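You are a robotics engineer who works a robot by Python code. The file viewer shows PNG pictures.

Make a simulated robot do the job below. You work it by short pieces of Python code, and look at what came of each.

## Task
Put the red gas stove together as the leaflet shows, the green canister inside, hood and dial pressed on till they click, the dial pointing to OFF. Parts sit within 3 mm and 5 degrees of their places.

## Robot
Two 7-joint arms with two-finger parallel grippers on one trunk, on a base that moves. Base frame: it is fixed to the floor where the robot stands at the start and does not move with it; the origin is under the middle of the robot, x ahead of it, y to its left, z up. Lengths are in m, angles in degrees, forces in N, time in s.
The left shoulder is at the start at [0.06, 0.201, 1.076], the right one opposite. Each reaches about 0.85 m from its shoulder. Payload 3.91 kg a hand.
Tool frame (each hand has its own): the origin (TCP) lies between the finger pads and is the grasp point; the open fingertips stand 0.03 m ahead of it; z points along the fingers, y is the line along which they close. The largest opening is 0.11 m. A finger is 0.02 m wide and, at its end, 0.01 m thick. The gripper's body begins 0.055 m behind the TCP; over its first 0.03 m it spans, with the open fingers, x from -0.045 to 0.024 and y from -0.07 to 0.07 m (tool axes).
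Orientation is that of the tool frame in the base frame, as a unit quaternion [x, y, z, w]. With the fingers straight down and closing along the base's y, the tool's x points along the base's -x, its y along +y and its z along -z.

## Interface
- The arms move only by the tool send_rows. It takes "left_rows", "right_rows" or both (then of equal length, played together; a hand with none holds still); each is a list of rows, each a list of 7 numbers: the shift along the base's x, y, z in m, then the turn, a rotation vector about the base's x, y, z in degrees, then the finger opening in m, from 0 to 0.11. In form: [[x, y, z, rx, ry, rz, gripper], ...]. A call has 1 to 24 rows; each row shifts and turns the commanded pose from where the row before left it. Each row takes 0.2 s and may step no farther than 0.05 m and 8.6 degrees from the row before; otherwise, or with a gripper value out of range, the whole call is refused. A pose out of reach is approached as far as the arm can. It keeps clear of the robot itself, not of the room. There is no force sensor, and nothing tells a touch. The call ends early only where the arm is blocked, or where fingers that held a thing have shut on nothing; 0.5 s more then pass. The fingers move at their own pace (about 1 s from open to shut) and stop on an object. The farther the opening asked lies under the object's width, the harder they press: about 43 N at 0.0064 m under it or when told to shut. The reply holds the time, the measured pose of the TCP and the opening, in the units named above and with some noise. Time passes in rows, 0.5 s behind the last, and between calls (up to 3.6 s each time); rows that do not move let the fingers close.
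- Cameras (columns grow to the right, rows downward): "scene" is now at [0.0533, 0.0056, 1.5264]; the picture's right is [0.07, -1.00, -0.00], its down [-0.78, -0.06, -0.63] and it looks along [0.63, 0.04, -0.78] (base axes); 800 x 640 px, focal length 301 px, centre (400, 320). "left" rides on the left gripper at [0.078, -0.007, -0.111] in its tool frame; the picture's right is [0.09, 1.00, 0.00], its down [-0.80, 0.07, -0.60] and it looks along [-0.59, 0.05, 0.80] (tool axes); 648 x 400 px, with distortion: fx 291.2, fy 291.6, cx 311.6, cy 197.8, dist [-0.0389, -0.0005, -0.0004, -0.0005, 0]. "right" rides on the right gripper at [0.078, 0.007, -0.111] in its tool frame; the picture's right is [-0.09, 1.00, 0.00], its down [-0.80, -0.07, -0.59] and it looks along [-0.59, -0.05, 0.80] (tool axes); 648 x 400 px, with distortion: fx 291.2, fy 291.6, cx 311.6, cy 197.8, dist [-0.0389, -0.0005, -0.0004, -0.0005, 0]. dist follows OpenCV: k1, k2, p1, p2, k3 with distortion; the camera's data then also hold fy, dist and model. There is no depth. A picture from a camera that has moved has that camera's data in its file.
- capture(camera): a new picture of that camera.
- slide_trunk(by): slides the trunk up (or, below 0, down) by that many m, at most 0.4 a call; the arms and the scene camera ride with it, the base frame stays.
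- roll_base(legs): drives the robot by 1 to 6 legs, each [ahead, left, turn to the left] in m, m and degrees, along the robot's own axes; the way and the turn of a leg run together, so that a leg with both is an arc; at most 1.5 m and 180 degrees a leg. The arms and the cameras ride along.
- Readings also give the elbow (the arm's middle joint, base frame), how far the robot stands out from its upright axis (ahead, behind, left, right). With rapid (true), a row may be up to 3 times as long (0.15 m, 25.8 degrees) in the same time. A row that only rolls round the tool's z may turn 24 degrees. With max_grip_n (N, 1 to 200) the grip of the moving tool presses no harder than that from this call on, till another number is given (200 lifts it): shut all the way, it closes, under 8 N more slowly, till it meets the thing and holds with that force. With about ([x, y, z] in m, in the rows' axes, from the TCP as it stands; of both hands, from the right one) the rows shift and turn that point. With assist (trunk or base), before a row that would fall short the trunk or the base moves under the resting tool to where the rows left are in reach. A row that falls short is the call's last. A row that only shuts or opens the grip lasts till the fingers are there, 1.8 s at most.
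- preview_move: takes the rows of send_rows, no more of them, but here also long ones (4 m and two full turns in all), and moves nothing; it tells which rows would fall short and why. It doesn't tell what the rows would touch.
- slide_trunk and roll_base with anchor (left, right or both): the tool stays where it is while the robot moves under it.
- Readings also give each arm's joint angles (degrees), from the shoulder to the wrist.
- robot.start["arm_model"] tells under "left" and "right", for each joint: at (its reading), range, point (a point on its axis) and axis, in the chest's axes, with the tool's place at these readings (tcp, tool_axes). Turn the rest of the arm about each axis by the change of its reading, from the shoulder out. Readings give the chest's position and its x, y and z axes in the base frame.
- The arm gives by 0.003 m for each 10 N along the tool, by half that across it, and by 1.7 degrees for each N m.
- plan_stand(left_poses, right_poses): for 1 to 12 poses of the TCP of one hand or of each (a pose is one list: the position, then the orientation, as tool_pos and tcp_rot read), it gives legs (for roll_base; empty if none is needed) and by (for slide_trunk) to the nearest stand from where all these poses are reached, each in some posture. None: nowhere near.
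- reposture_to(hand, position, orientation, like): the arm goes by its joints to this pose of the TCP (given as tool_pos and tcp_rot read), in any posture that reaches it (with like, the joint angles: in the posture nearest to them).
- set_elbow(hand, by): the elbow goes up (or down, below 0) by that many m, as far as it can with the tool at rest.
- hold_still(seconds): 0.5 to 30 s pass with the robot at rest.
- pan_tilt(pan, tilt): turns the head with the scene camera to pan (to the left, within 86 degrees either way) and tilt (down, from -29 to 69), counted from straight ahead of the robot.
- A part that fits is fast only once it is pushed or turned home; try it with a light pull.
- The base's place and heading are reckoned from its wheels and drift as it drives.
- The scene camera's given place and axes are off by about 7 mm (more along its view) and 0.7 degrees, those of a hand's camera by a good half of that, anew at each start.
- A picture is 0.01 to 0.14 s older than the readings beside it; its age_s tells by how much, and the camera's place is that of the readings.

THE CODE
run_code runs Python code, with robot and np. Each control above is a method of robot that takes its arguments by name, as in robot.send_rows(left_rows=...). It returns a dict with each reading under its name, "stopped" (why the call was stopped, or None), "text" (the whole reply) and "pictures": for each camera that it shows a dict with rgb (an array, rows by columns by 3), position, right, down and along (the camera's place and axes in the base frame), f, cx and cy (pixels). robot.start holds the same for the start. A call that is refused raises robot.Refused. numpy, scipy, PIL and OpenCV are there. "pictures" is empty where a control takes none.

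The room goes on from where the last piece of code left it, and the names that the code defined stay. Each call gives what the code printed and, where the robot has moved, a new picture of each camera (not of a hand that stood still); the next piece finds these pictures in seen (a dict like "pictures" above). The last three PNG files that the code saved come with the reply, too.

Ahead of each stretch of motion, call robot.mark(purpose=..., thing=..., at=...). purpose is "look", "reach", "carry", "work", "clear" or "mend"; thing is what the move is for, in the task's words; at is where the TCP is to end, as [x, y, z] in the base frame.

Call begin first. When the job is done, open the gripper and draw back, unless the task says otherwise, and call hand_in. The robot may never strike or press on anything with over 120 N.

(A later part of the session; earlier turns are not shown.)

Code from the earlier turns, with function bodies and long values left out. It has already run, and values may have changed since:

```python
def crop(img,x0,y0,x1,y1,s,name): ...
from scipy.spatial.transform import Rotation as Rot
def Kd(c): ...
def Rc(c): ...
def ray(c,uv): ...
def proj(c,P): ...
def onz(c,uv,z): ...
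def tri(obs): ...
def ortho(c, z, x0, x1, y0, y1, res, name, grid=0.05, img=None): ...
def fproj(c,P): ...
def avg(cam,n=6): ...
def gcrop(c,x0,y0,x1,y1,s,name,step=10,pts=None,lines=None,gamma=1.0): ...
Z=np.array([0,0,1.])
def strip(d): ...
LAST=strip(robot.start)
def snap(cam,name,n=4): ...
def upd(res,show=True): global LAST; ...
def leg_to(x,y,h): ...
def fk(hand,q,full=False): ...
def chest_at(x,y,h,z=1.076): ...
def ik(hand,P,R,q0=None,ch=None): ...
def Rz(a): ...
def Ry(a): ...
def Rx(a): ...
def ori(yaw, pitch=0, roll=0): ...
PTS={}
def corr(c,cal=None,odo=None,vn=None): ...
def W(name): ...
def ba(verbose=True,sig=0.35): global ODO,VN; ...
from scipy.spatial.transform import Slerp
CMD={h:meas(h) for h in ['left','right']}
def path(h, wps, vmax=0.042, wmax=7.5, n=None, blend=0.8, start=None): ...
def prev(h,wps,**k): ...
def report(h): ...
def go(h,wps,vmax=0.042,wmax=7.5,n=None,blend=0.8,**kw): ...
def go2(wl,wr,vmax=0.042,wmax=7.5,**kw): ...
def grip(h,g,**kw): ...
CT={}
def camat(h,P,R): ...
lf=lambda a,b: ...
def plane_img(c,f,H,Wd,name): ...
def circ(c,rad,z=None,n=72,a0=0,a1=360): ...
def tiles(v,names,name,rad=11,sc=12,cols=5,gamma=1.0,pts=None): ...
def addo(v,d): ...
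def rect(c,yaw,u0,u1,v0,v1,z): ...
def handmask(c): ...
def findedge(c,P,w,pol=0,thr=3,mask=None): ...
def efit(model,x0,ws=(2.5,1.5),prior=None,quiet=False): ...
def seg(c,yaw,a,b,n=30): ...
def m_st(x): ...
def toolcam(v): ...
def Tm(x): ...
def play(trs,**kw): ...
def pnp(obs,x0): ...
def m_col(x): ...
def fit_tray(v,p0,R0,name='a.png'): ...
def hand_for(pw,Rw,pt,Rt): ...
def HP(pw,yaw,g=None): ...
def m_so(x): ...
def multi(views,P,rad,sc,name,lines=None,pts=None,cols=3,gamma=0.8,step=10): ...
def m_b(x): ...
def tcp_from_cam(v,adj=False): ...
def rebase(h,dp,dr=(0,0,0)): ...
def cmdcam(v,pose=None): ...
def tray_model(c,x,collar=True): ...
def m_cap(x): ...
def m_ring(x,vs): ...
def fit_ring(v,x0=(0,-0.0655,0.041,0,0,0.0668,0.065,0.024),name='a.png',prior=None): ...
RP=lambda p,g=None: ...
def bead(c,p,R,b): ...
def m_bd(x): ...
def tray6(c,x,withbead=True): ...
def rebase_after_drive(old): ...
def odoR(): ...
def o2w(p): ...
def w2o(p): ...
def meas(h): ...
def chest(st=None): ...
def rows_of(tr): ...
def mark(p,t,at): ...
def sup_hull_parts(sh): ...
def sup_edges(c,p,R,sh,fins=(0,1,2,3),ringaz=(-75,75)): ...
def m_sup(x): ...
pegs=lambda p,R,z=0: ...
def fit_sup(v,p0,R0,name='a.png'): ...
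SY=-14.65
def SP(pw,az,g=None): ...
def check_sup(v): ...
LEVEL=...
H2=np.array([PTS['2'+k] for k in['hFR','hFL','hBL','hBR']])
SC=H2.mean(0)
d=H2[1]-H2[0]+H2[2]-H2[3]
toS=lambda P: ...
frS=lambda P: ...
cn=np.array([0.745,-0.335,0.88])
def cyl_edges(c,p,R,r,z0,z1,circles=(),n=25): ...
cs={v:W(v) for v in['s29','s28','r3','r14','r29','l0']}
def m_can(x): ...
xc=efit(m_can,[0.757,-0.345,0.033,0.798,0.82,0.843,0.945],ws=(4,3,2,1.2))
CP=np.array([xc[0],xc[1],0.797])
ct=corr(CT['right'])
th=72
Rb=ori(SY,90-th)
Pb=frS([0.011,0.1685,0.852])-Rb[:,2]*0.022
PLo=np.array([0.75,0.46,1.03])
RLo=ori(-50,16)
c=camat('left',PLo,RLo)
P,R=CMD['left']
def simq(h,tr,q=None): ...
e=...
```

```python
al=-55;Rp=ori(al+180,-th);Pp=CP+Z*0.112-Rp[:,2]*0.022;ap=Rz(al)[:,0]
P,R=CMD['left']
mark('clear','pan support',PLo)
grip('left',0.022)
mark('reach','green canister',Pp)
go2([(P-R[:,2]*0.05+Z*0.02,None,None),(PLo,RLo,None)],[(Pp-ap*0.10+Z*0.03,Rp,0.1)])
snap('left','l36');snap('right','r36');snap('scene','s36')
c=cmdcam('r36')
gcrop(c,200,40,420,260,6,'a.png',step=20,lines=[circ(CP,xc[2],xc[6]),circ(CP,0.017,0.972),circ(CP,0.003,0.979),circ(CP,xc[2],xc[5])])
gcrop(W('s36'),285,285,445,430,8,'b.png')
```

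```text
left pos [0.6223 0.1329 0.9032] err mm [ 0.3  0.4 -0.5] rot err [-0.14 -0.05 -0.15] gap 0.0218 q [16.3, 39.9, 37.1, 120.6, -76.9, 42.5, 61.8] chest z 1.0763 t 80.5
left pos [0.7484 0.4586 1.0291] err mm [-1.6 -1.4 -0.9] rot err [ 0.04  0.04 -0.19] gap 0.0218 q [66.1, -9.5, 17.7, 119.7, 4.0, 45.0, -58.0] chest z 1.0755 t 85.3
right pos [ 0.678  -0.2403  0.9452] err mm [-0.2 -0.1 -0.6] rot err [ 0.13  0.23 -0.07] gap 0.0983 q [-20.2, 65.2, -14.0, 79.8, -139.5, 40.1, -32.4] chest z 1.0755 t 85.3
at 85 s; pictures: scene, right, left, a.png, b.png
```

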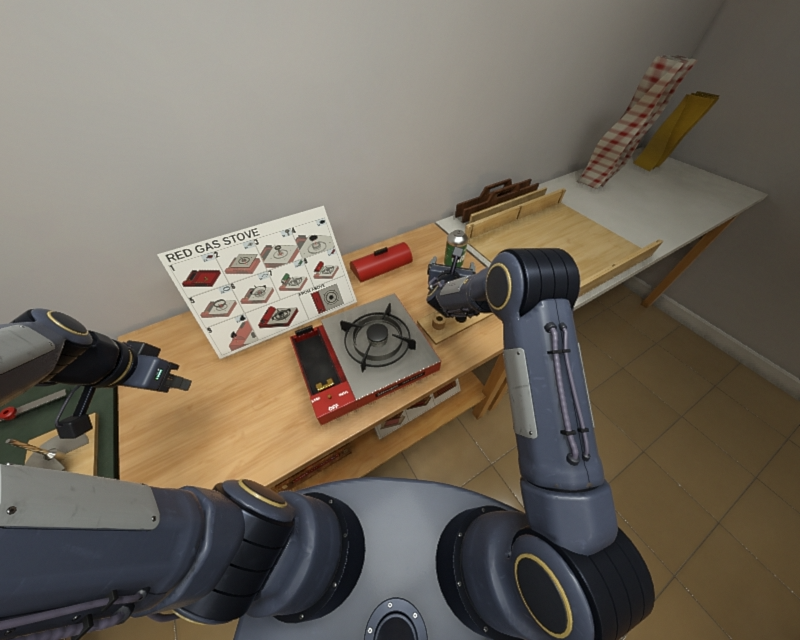

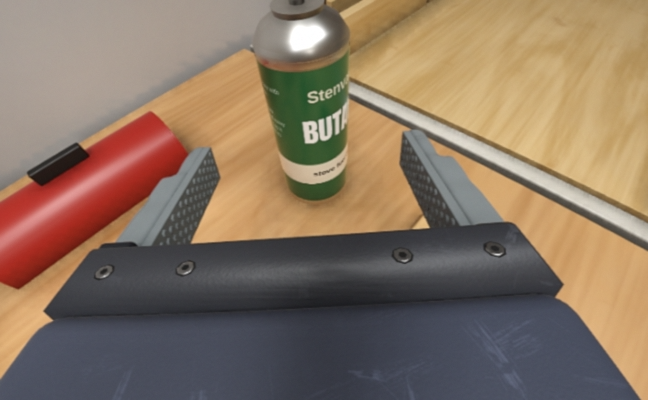

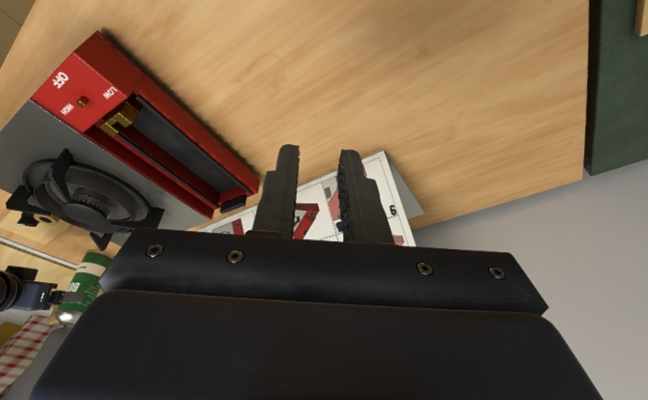

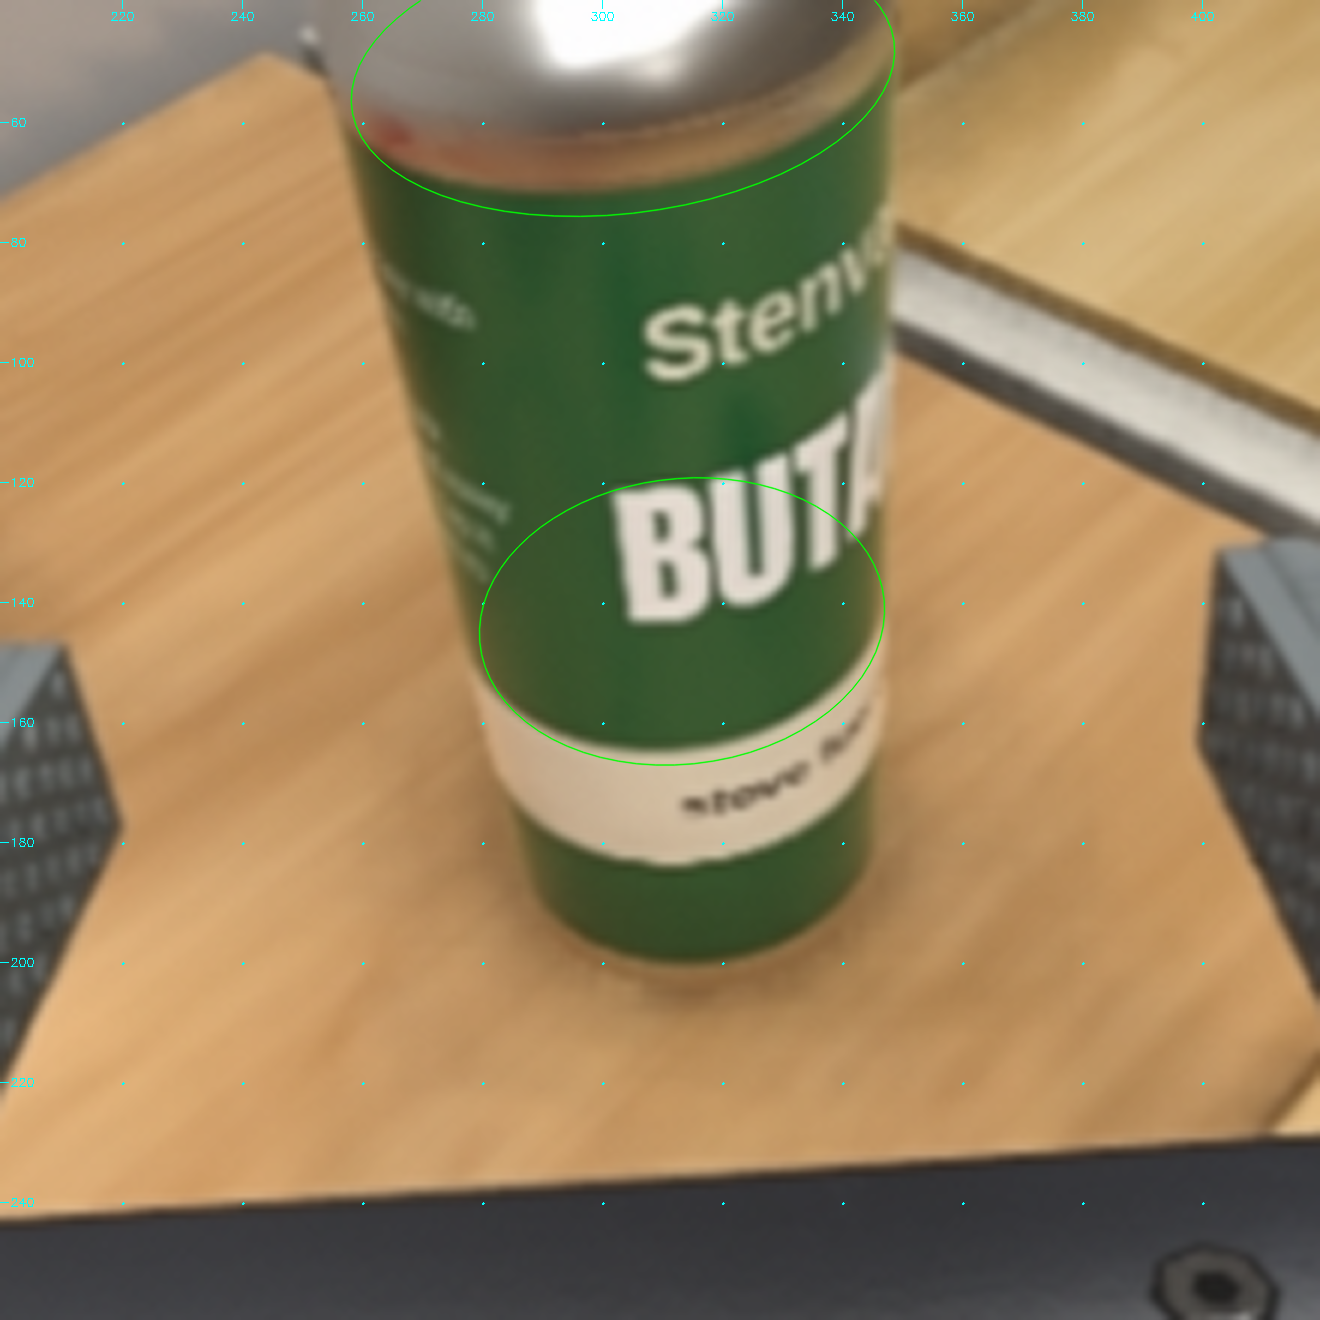

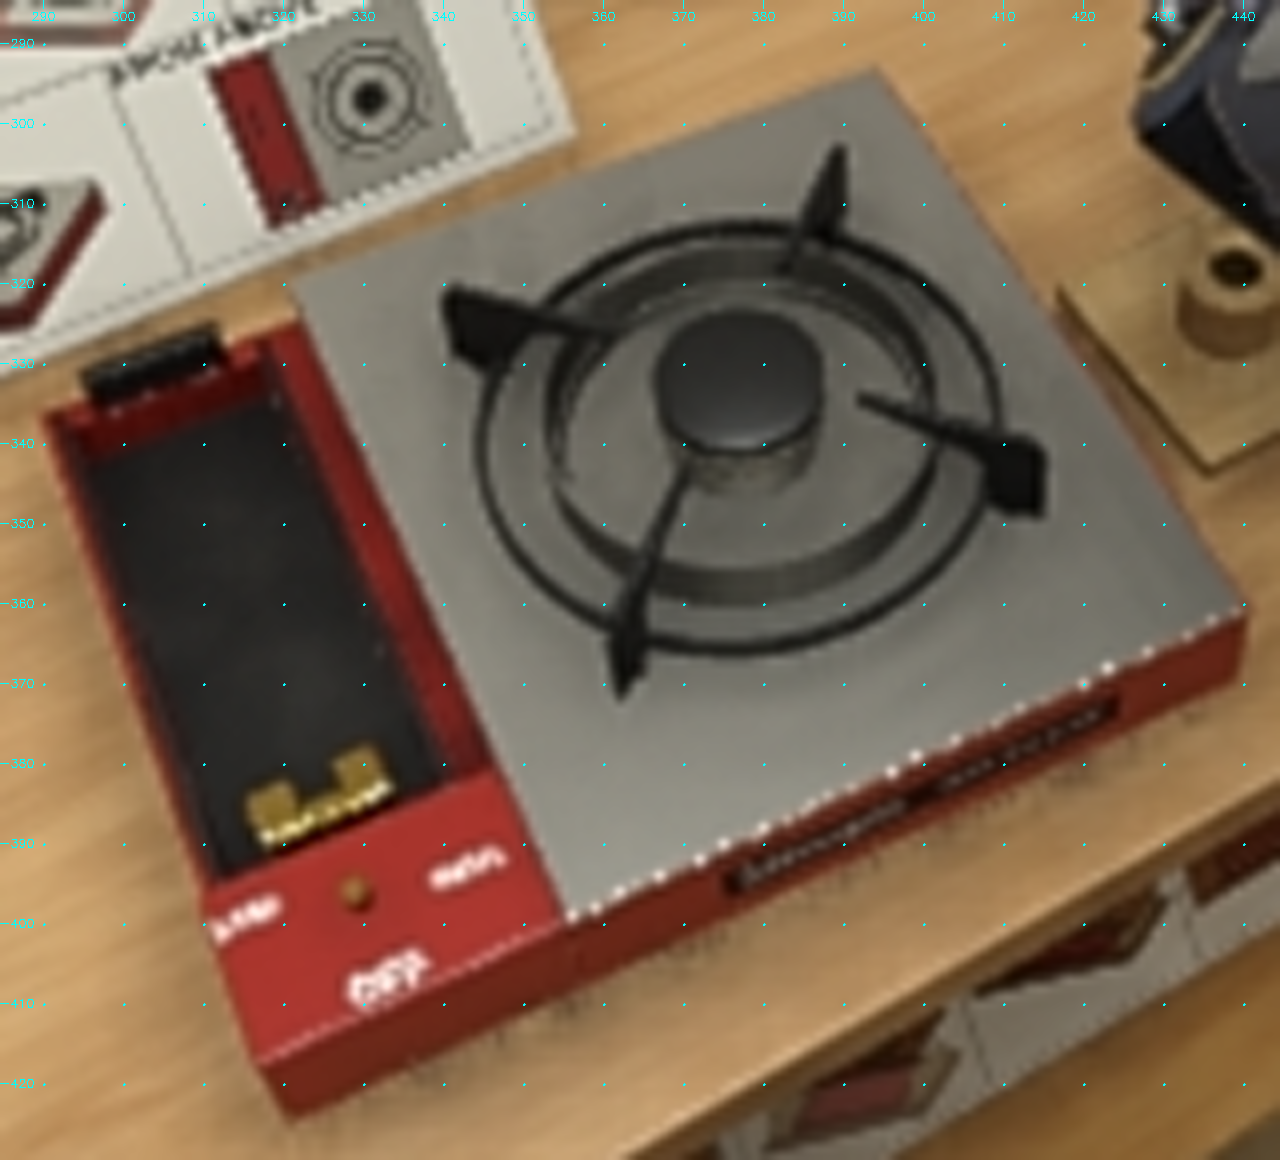

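```python
cs={v:W(v) for v in['s29','s28','r3','r14','r29']};c36=cmdcam('r36')
def m_can(x):
    o=cyl_edges(c36,np.array([x[0],x[1],0]),np.eye(3),x[2],0.81,0.94,x[3:7],n=50)
    for i,c in enumerate(cs.values()): o+=cyl_edges(c,np.array([x[0],x[1],0])+x[7+3*i:10+3*i],np.eye(3),x[2],0.85,0.93,x[3:7])
    return o
x=efit(m_can,[*xc[:3],0.804,0.832,0.860,0.948]+[0]*15,ws=(3,2,1.2),prior=[.01]*7+[.0003]*15,quiet=True);print(x)
xc=x[:7];CP=np.array([xc[0],xc[1],0.797])
x1=efit(lambda x:cyl_edges(c36,np.array([x[0],x[1],0]),np.eye(3),0.0325,0.81,0.94,x[2:6],n=50),[*xc[:2],*xc[3:7]],ws=(2,1.2))
gcrop(c36,240,0,370,90,10,'a.png',lines=[circ(CP,xc[2],xc[6]),circ(CP,0.017,0.974),circ(CP,0.003,0.974)])
gcrop(c36,260,150,370,220,10,'b.png',lines=[circ(CP,xc[2],0.797,a0=40,a1=210)])
gcrop(W('l36'),30,240,130,340,10,'c.png',lines=[circ(CP,xc[2],0.797),circ(CP,0.017,0.974)])
```

```text
[ 0.7489 -0.3391  0.0321  0.8073  0.8346  0.861   0.9477 -0.0018  0.     -0.0029 -0.0019  0.     -0.0018 -0.003  -0.0001 -0.0002 -0.0003  0.0004 -0.0035
 -0.0015  0.     -0.0033]
fit [ 0.7497 -0.3403  0.8062  0.8336  0.8599  0.9471] [(49, 0.04, 0.24), (49, -0.1, 0.49), (30, -0.01, 0.07), (30, 0.04, 0.11), (30, 0.01, 0.02), (30, 0.04, 0.18)]
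at 85 s; pictures: a.png, b.png, c.png
```

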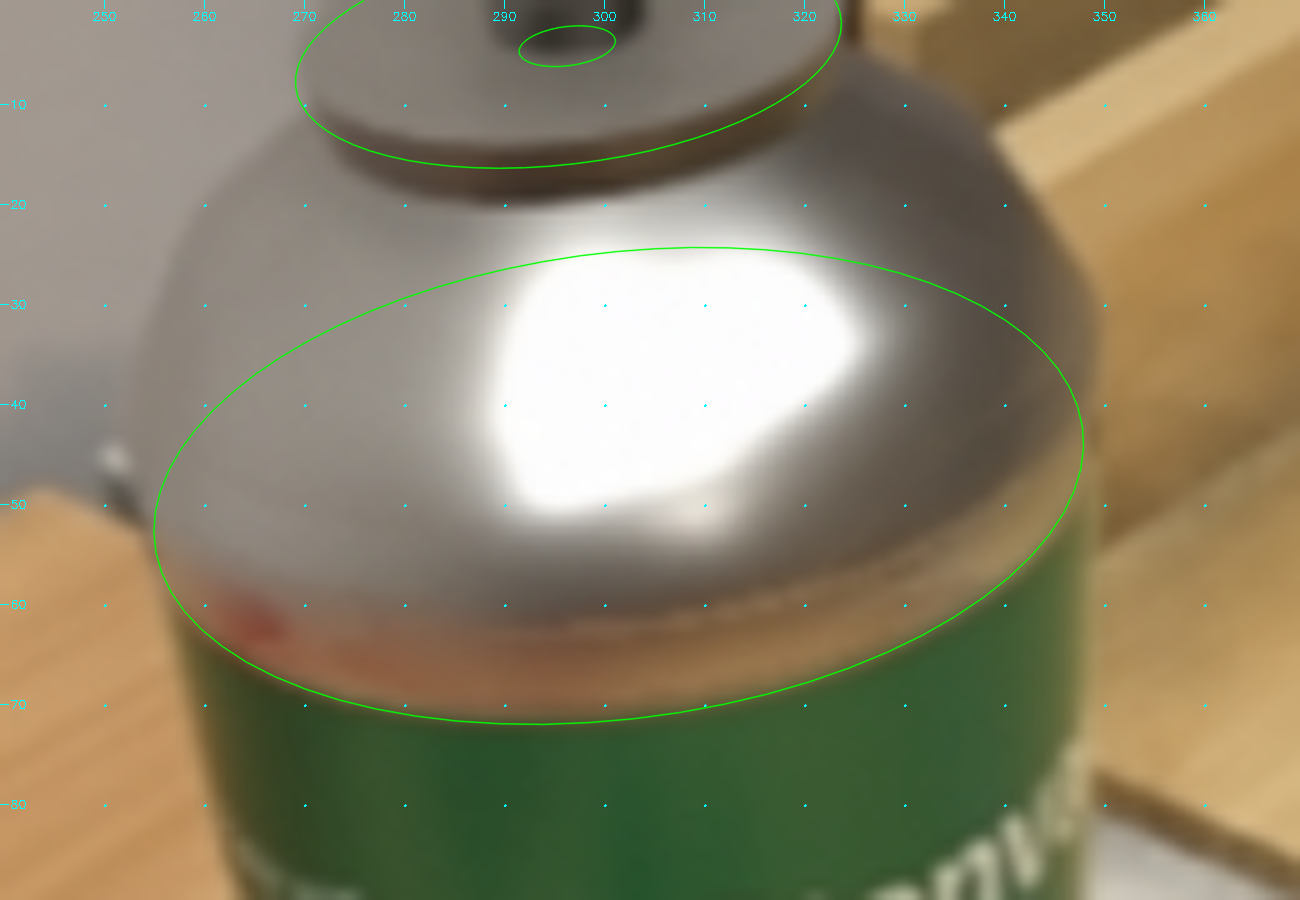

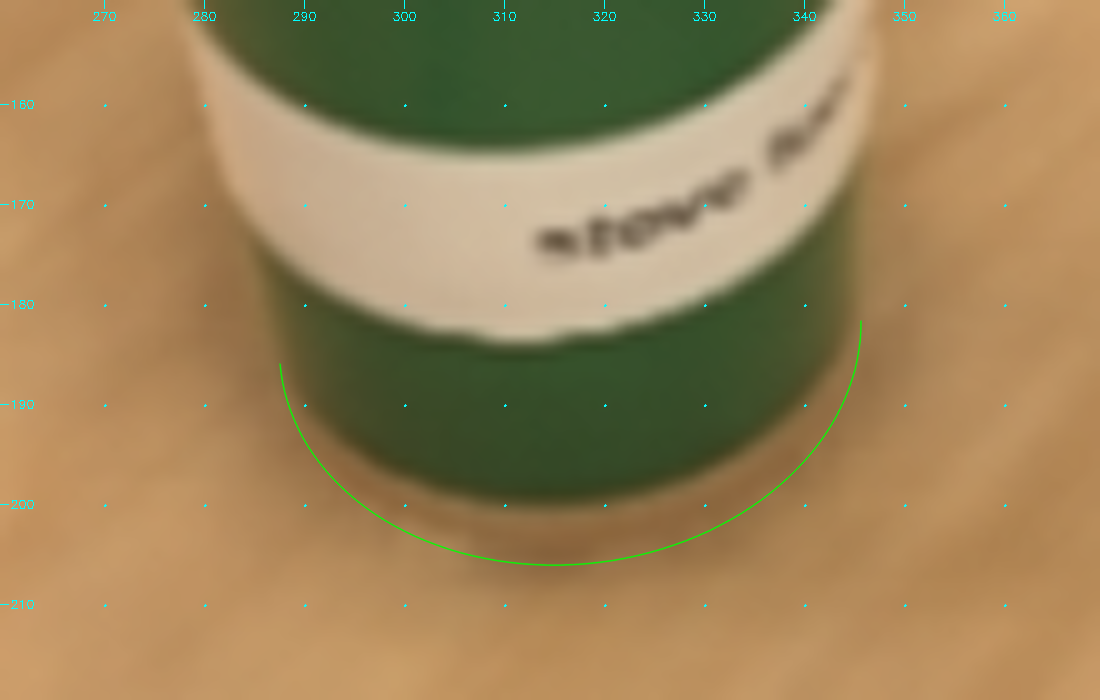

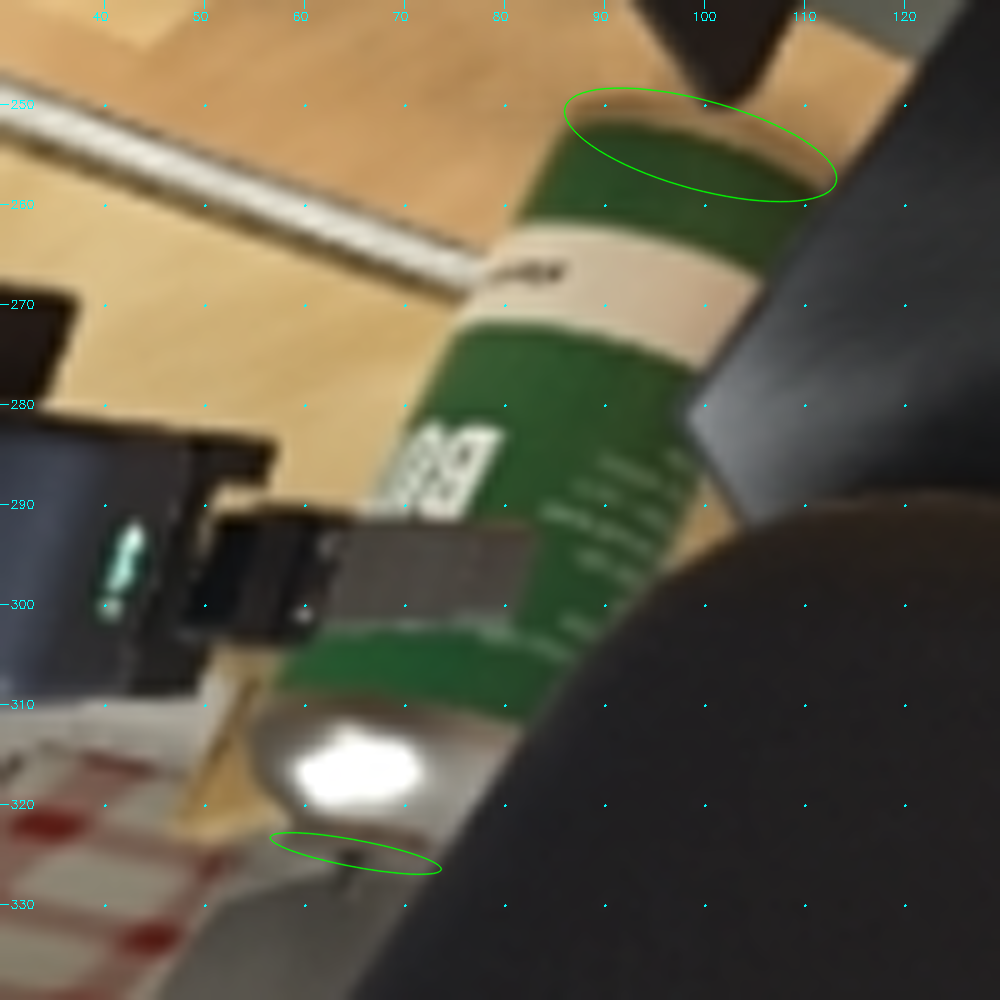

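```python
CP=np.array([0.7500,-0.3408,0.7975]);Pp=CP+Z*0.112-Rp[:,2]*0.021
go('right',[(Pp-ap*0.04+Z*0.004,None,None),(Pp,None,0.09)],vmax=0.028)
snap('right','r37')
c37=cmdcam('r37')
def can_edges(c,p,R,r,zs,top=None,sil=True):
    o=cyl_edges(c,p,R,r,0.01,0.145,zs,n=50)[0 if sil else 2:]
    if top is not None:o.append((c,circ([0,0,top[0]],top[1])@R.T+p))
    return o
def m_can(x):
    return can_edges(c37,np.array([x[0],x[1],0.7975]),np.eye(3),x[2],x[3:7],x[7:9],False)+can_edges(c36,np.array([x[0],x[1],0.7975])+x[9:12],np.eye(3),x[2],x[3:7],x[7:9],False)
x=efit(m_can,[*CP[:2],0.033,0.008,0.0355,0.062,0.149,0.177,0.017,0,0,0],ws=(4,2,1.2),prior=[.01]*9+[.0003]*3)
gcrop(c37,190,0,420,240,5.5,'a.png',step=20,lines=[k[1] for k in m_can(x)[:5]])
```

```text
right pos [ 0.7391 -0.3254  0.9151] err mm [ 0.5 -0.9 -0.9] rot err [0.1  0.32 0.05] gap 0.0903 q [-13.6, 81.0, -17.5, 46.3, -125.0, 24.5, -48.5] chest z 1.0755 t 87.1
fit [ 0.7482 -0.3383  0.0323  0.011   0.0381  0.064   0.1501  0.1772  0.0169 -0.     -0.0001  0.0009] [None, None, None, (29, -0.02, 0.09), (69, 0.08, 0.22), (30, 0.02, 0.12), (30, 0.03, 0.07), (30, 0.01, 0.07), (29, 0.04, 0.11), (38, -0.07, 0.16)]
at 87 s; pictures: scene, right, a.png
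```

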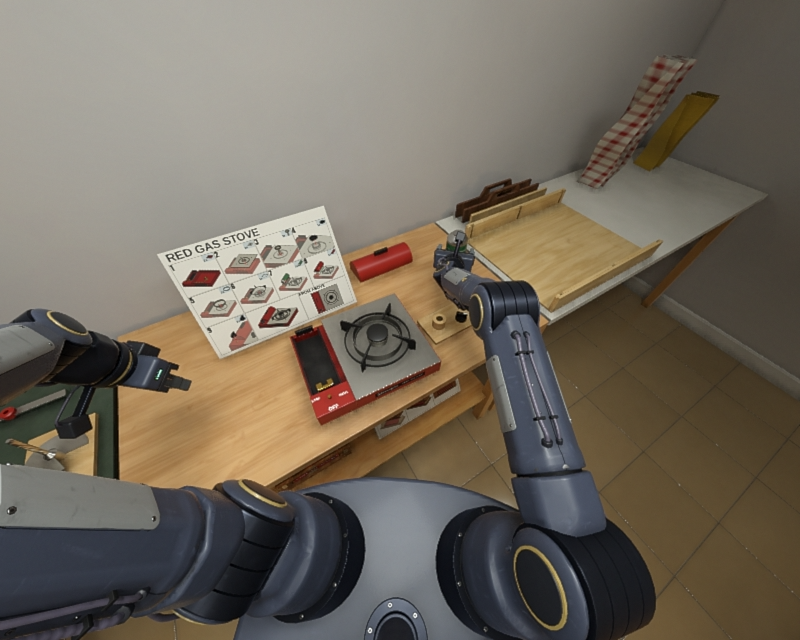

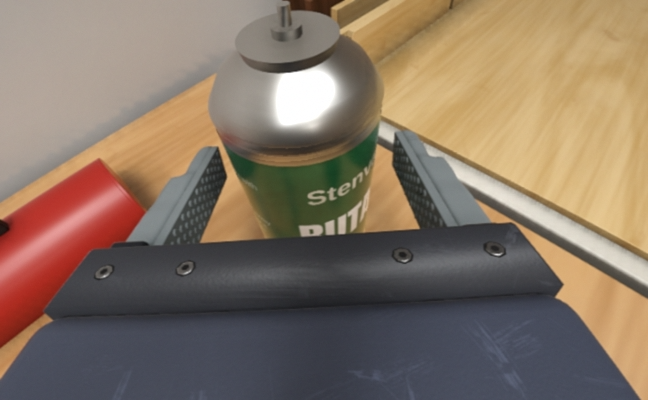

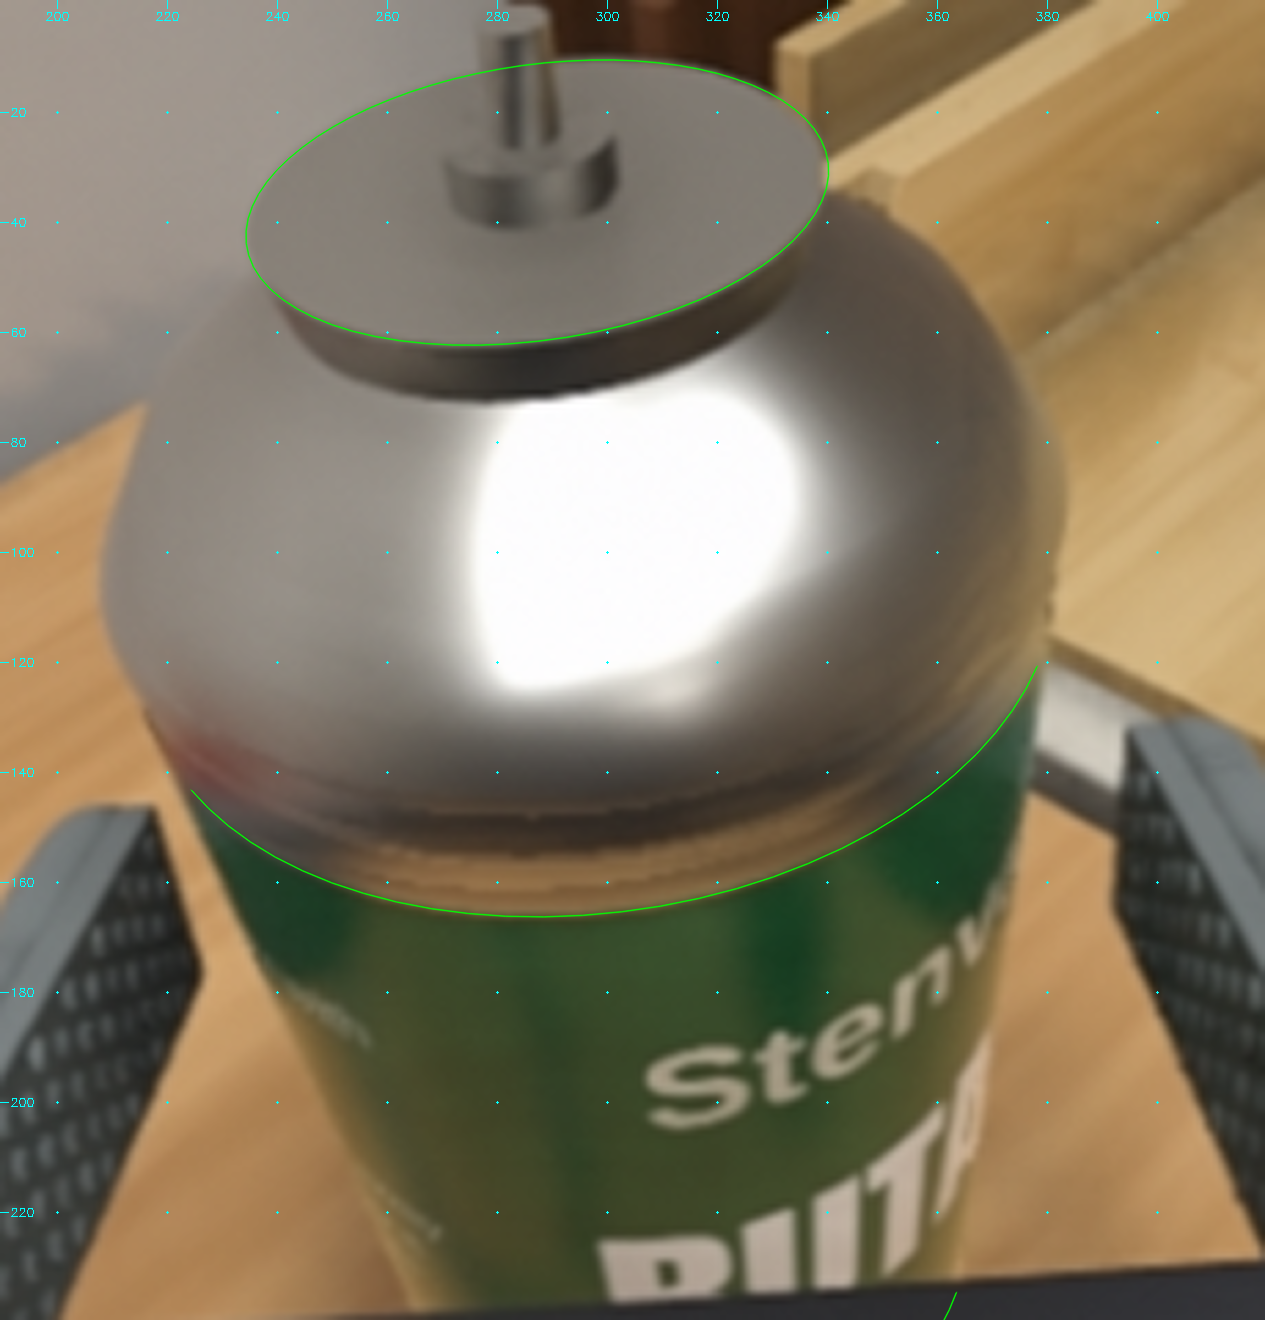

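```python
CANSH=x[2:9].copy()
Pp2=Pp+np.r_[x[:2]-CP[:2],0]
go('right',[(Pp2,None,0.078)],n=1)
grip('right',0.0)
snap('right','r38')
Rb=ori(SY,90-th);Pb=frS([0.011,0.1685,0.853])-Rb[:,2]*0.021
mark('carry','green canister',Pb)
go('right',[(Pp2+Z*0.015,None,None)],n=3)
snap('right','r39');snap('left','l39')
def fit_can(v,p0,R0,name='a.png'):
    ct=toolcam(v)
    def m(x):
        R=R0@Rot.from_rotvec(np.radians([x[3],x[4],0])).as_matrix();p=np.array(x[:3])-R[:,2]*CANSH[5]
        return cyl_edges(ct,p,R,CANSH[0]+x[5],0.09,0.147,[CANSH[4]],n=40)+[(ct,circ([0,0,CANSH[5]],CANSH[6])@R.T+p)]
    x=efit(m,[*p0,0,0,0],ws=(6,3,1.5),prior=[.003,.003,.003,3,3,.0003])
    gcrop(ct,150,0,450,240,5,name,step=20,lines=[k[1] for k in m(x)])
    return x[:3],R0@Rot.from_rotvec(np.radians([x[3],x[4],0])).as_matrix()
pc0=Rp.T@(np.r_[x[:2],0.7975+CANSH[5]]-Pp2);print(pc0)
pc,Rcn=fit_can('r38',pc0,Rp.T,'b.png');pc,Rcn=fit_can('r39',pc,Rcn)
```

```text
right pos [ 0.7369 -0.3217  0.9161] err mm [0.2 0.3 0.1] rot err [ 0.12  0.41 -0.12] gap 0.0785 q [-13.9, 80.6, -17.4, 47.4, -125.9, 24.9, -47.6] chest z 1.0755 t 87.9
right pos [ 0.7368 -0.3217  0.9159] err mm [ 0.1  0.3 -0.1] rot err [-0.21  0.12 -0.09] gap 0.065 q [-13.8, 80.7, -17.4, 47.4, -126.6, 25.3, -46.8] chest z 1.0755 t 89.1
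right pos [ 0.737  -0.3198  0.9316] err mm [0.3 2.2 0.6] rot err [-0.03  0.32 -0.19] gap 0.065 q [-14.6, 78.8, -17.7, 48.7, -124.8, 24.8, -48.5] chest z 1.0755 t 90.1
[0.062  0.     0.0009]
fit [ 0.0619  0.0001  0.0013 -0.0724 -0.1794  0.0002] [(15, -0.05, 0.33), (9, -0.05, 0.14), (23, 0.04, 0.12), (71, -0.04, 0.08)]
fit [ 0.0619  0.0001  0.0014 -0.012  -0.0184  0.0003] [(14, -0.04, 0.31), (12, -0.14, 0.29), (23, 0.03, 0.1), (71, -0.01, 0.08)]
at 90 s; pictures: scene, right, b.png, a.png
```

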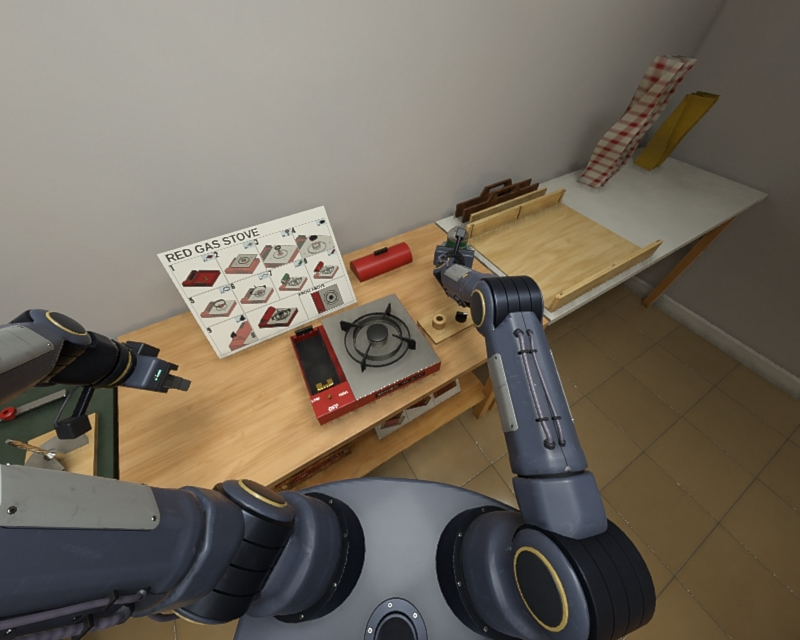

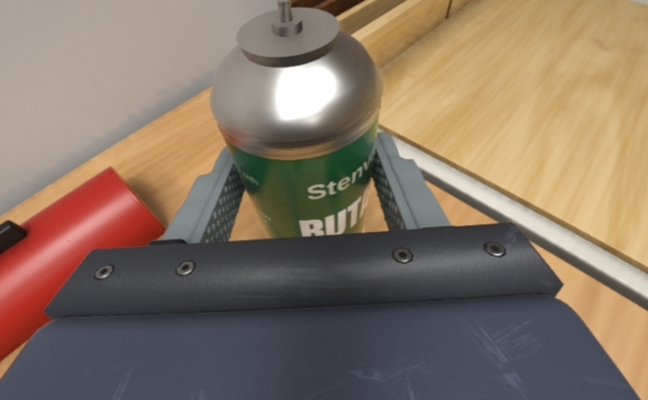

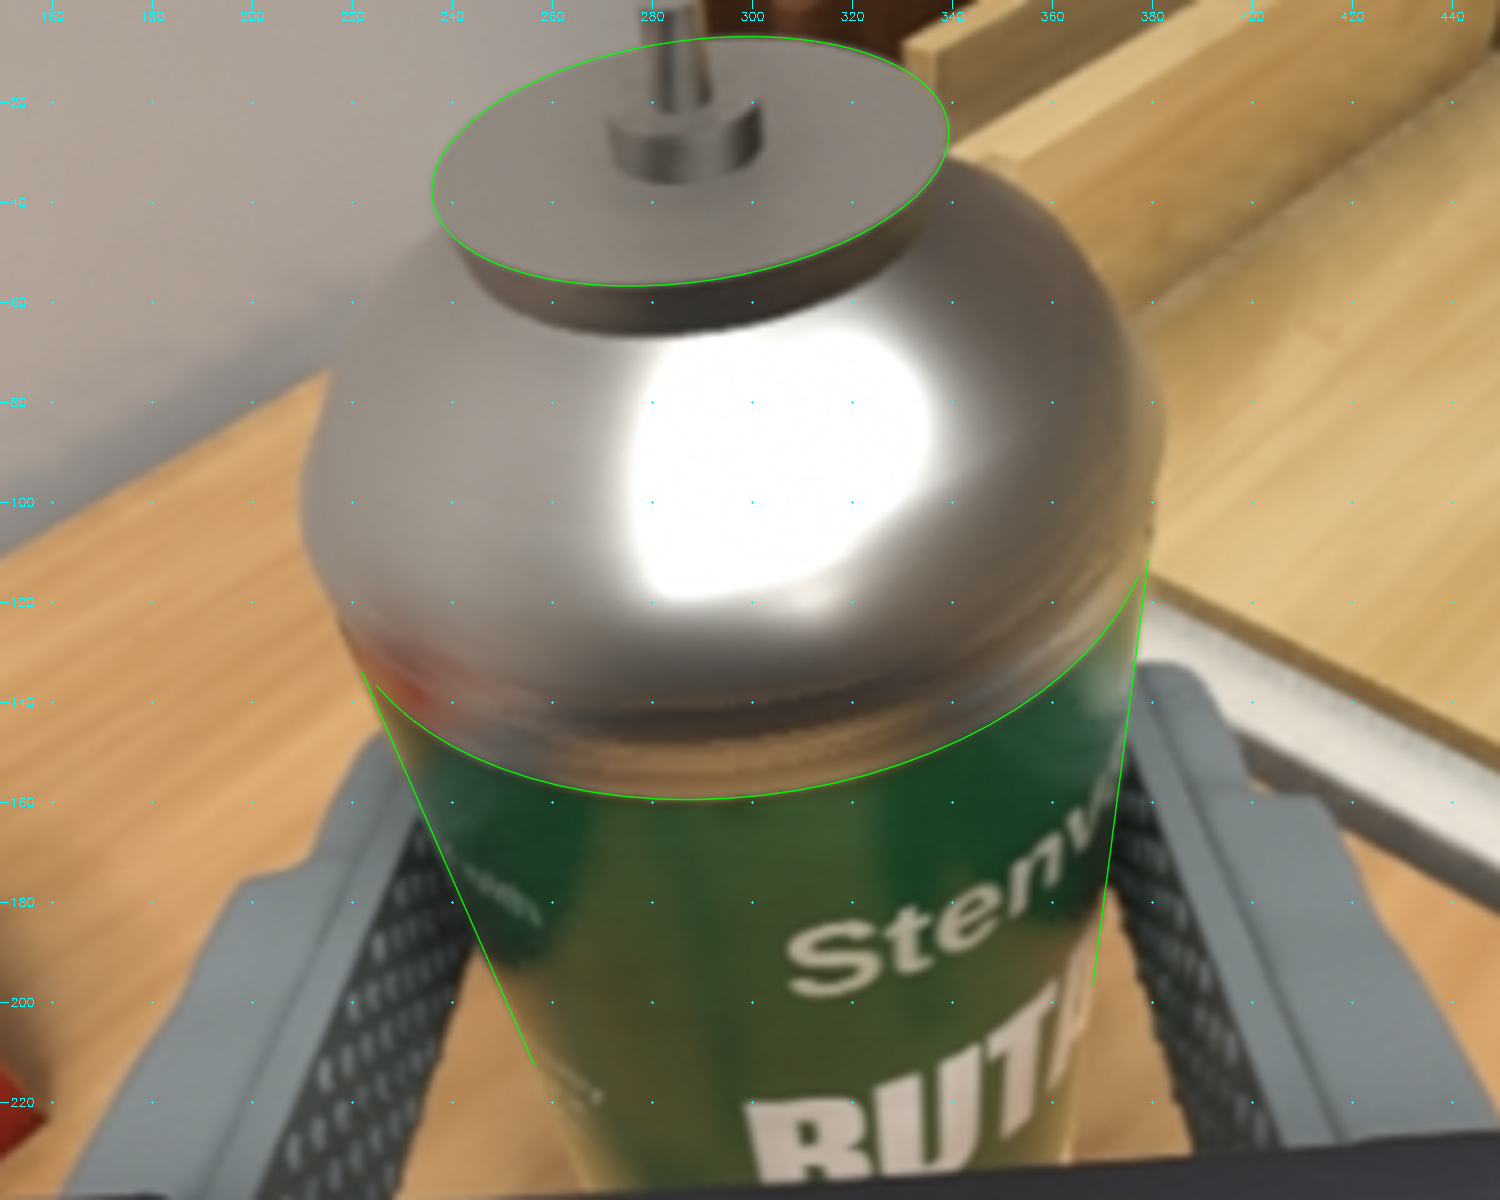

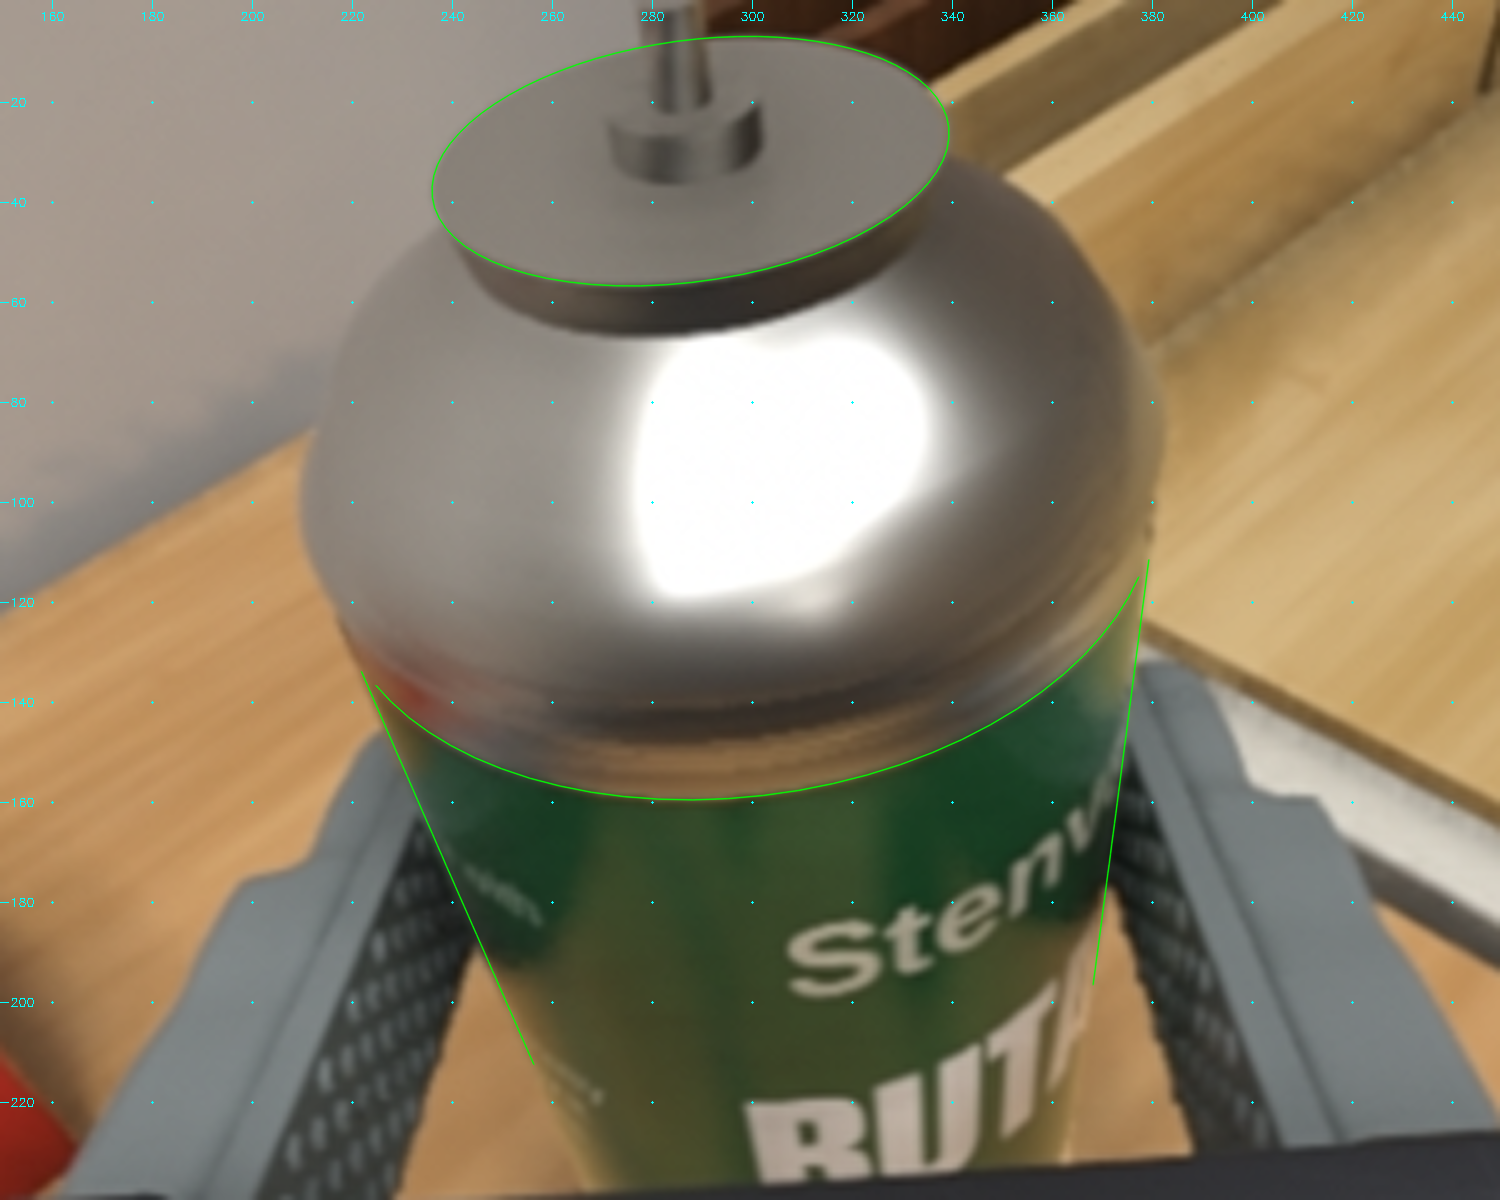

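```python
SU=Rz(SY)[:,0];SV=Rz(SY)[:,1]
def can_pose(top,yaw=None,tilt=0):
    yaw=SY if yaw is None else yaw
    R=ori(yaw,18);a=R@Rcn[:,2];b=Rz(yaw)@Ry(tilt)@[-1,0,0];ax=np.cross(a,b)
    R=Rot.from_rotvec(ax).as_matrix()@R;return np.array(top)-R@pc,R,None
def box_d(P,c,R,hs):
    q=abs((P-c)@R)-hs;return np.linalg.norm(np.maximum(q,0),axis=1)+np.minimum(q.max(1),0)
BL,BR,TR=PTS['lfBL'],PTS['lfBR'],PTS['lfTR']
e1=(BR-BL)/np.linalg.norm(BR-BL);e2=(TR-BR)/np.linalg.norm(TR-BR)
OBST={'leaflet':(lf(.5,.5),np.stack([e1,e2,np.cross(e1,e2)],1),[0.212,0.152,0.003]),'stove':(frS([0,0,0.828]),Rz(SY),[0.135,0.118,0.031]),'support':(frS([0,0,0.88]),Rz(SY),[0.088,0.088,0.021]),
 'hood':(np.array([0.955,-0.19,0.83]),Rz(-10),[0.045,0.11,0.038]),'board':(np.array([0.605,-0.19,0.82]),Rz(-10),[0.04,0.08,0.02]),'table':(np.array([0.8,0.1,0.777]),Rz(-10.3),[0.31,0.6,0.02]),'box':(frS([-0.105,0.165,0.83]),Rz(SY),[0.03,0.047,0.034])}
def grid(a,b,n=5): return np.stack(np.meshgrid(*[np.linspace(a[i],b[i],n) for i in range(3)]),-1).reshape(-1,3)
def handpts(g): return np.concatenate([grid([-.01,-g/2-.012,-.055],[.01,g/2+.012,.032]),grid([-.045,-.075,-.13],[.03,.075,-.055]),grid([.05,-.025,-.14],[.105,.025,-.09],3),grid([-.05,-.05,-.26],[.05,.05,-.13])])
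def clear(tr,extra=None,skip=()):
    o={}
    for i,(p,R,g) in enumerate(tr):
        Pts=handpts(max(g,0.01));Pts=Pts if extra is None else np.r_[Pts,extra]
        Pw=Pts@R.T+p
        for k,b in OBST.items():
            if k in skip:continue
            d=box_d(Pw,*b).min()
            if k not in o or d<o[k][0]:o[k]=(round(float(d),3),i)
    print(len(tr),o)
canpts=np.concatenate([circ([0,0,z],0.033,n=13) for z in np.linspace(-0.177,0,8)])@Rcn.T+pc
hov=can_pose(frS([-0.054,0.1685,0.90]))
sl=Slerp([0,1],Rot.from_matrix([Rp,hov[1]]));Rf=lambda t:sl(t).as_matrix()
print(np.degrees(Rot.from_matrix(hov[1]@Rp.T).as_rotvec()))
wp=[(Pp2+Z*0.05,Rf(0.04),None),([0.70,-0.19,1.0],Rf(0.62),None),([0.70,0.02,1.0],Rf(0.9),None),(hov[0]+Z*0.07-SV*0.01,hov[1],None),hov]
tr=path('right',wp,vmax=0.036,wmax=7.2);clear(tr,canpts)
for (q,e),t in list(zip(simq('right',tr),tr[1:]))[::3]:print(q,e,(t[1]@Rcn)[:,2])
prev('right',wp+[can_pose(frS([-0.054,0.1685,0.85]))])
```

```text
[  91.034   -63.1955 -103.6507]
29 {'leaflet': (0.086, 28), 'stove': (0.032, 28), 'support': (0.038, 23), 'hood': (0.097, 7), 'board': (0.074, 0), 'table': (0.015, 0), 'box': (0.021, 28)}
[ -14.9   77.9  -17.1   47.9 -119.3   24.7  -52.5] 0.0 [-0.0194 -0.0209  0.9996]
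[-16.6  73.6  -8.2  48.6 -96.9  35.4 -63. ] 0.0 [-0.1874 -0.2005  0.9616]
[-17.8  71.8  -1.   47.4 -83.6  47.4 -59.8] 0.0 [-0.3985 -0.3306  0.8555]
[-18.4  70.3   4.6  45.  -72.8  57.6 -52.3] 0.0 [-0.6114 -0.3761  0.6962]
[-18.3  68.2   9.3  43.7 -63.3  65.1 -41.6] 0.0 [-0.7969 -0.3306  0.5057]
[-20.6  63.6  12.7  51.6 -54.9  67.9 -21.4] 0.0 [-0.9293 -0.2006  0.31  ]
[-24.8  58.8  15.4  63.1 -46.9  64.2   3.8] 0.0 [-0.9907 -0.0037  0.1361]
[-32.1  57.6  16.1  70.5 -43.   58.5  24.6] 0.0 [-0.9885  0.1436  0.0482]
[-41.4  60.4  15.7  72.1 -41.5  54.2  41.5] 0.0 [-0.9705  0.2411  0.0046]
[-43.3  66.9  12.7  73.7 -44.2  46.2  47.7] 0.0 [-0.9675  0.2529  0.    ]
every row is in reach
at 90 s; pictures: scene
```

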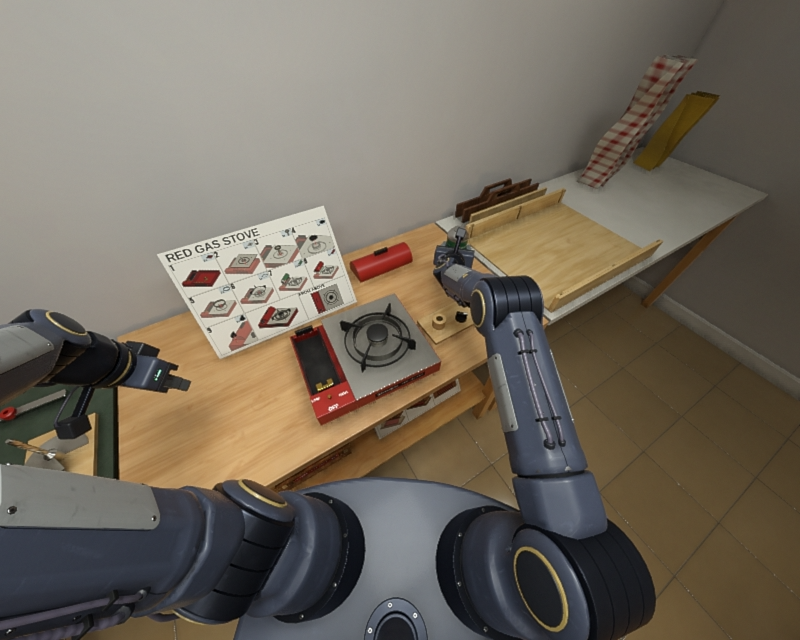

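```python
go('right',[(Pp2+Z*0.045,Rf(0.04),None),([0.70,-0.18,0.995],Rf(0.72),None)],vmax=0.03,wmax=7.2)
snap('right','r40',2);pc1,Rcn1=fit_can('r40',pc,Rcn)
assert np.linalg.norm(pc1-pc)<0.0015
go('right',[([0.70,0.03,1.0],Rf(0.93),None),(hov[0]+Z*0.075-SV*0.008,hov[1],None),hov],vmax=0.034,wmax=7)
snap('right','r41');snap('left','l41');snap('scene','s41');pc1,Rcn1=fit_can('r41',pc,Rcn)
gcrop(W('l41'),40,60,280,250,6,'b.png',step=20,gamma=0.7)
```

```text
right pos [ 0.6992 -0.1795  0.9949] err mm [-0.8  0.5 -0.1] rot err [0.04 0.04 0.26] gap 0.065 q [-16.5, 66.6, 12.4, 42.8, -52.5, 68.2, -28.9] chest z 1.075 t 93.9
fit [ 0.0619  0.0001  0.0015  0.2368 -0.1295  0.0003] [(15, -0.06, 0.54), (14, -0.09, 0.23), (24, 0.03, 0.1), (72, -0.01, 0.09)]
right pos [0.7157 0.2119 0.9215] err mm [-1.2  1.5  0.9] rot err [ 0.08 -0.03  0.15] gap 0.065 q [-44.1, 66.0, 11.3, 74.6, -42.6, 45.4, 47.1] chest z 1.0739 t 97.3
fit [ 0.062   0.0001  0.0009 -0.0257 -0.0049  0.0001] [(14, -0.02, 0.45), (13, -0.3, 0.49), (22, 0.02, 0.09), (72, -0.02, 0.09)]
at 97 s; pictures: scene, right, a.png, b.png
```

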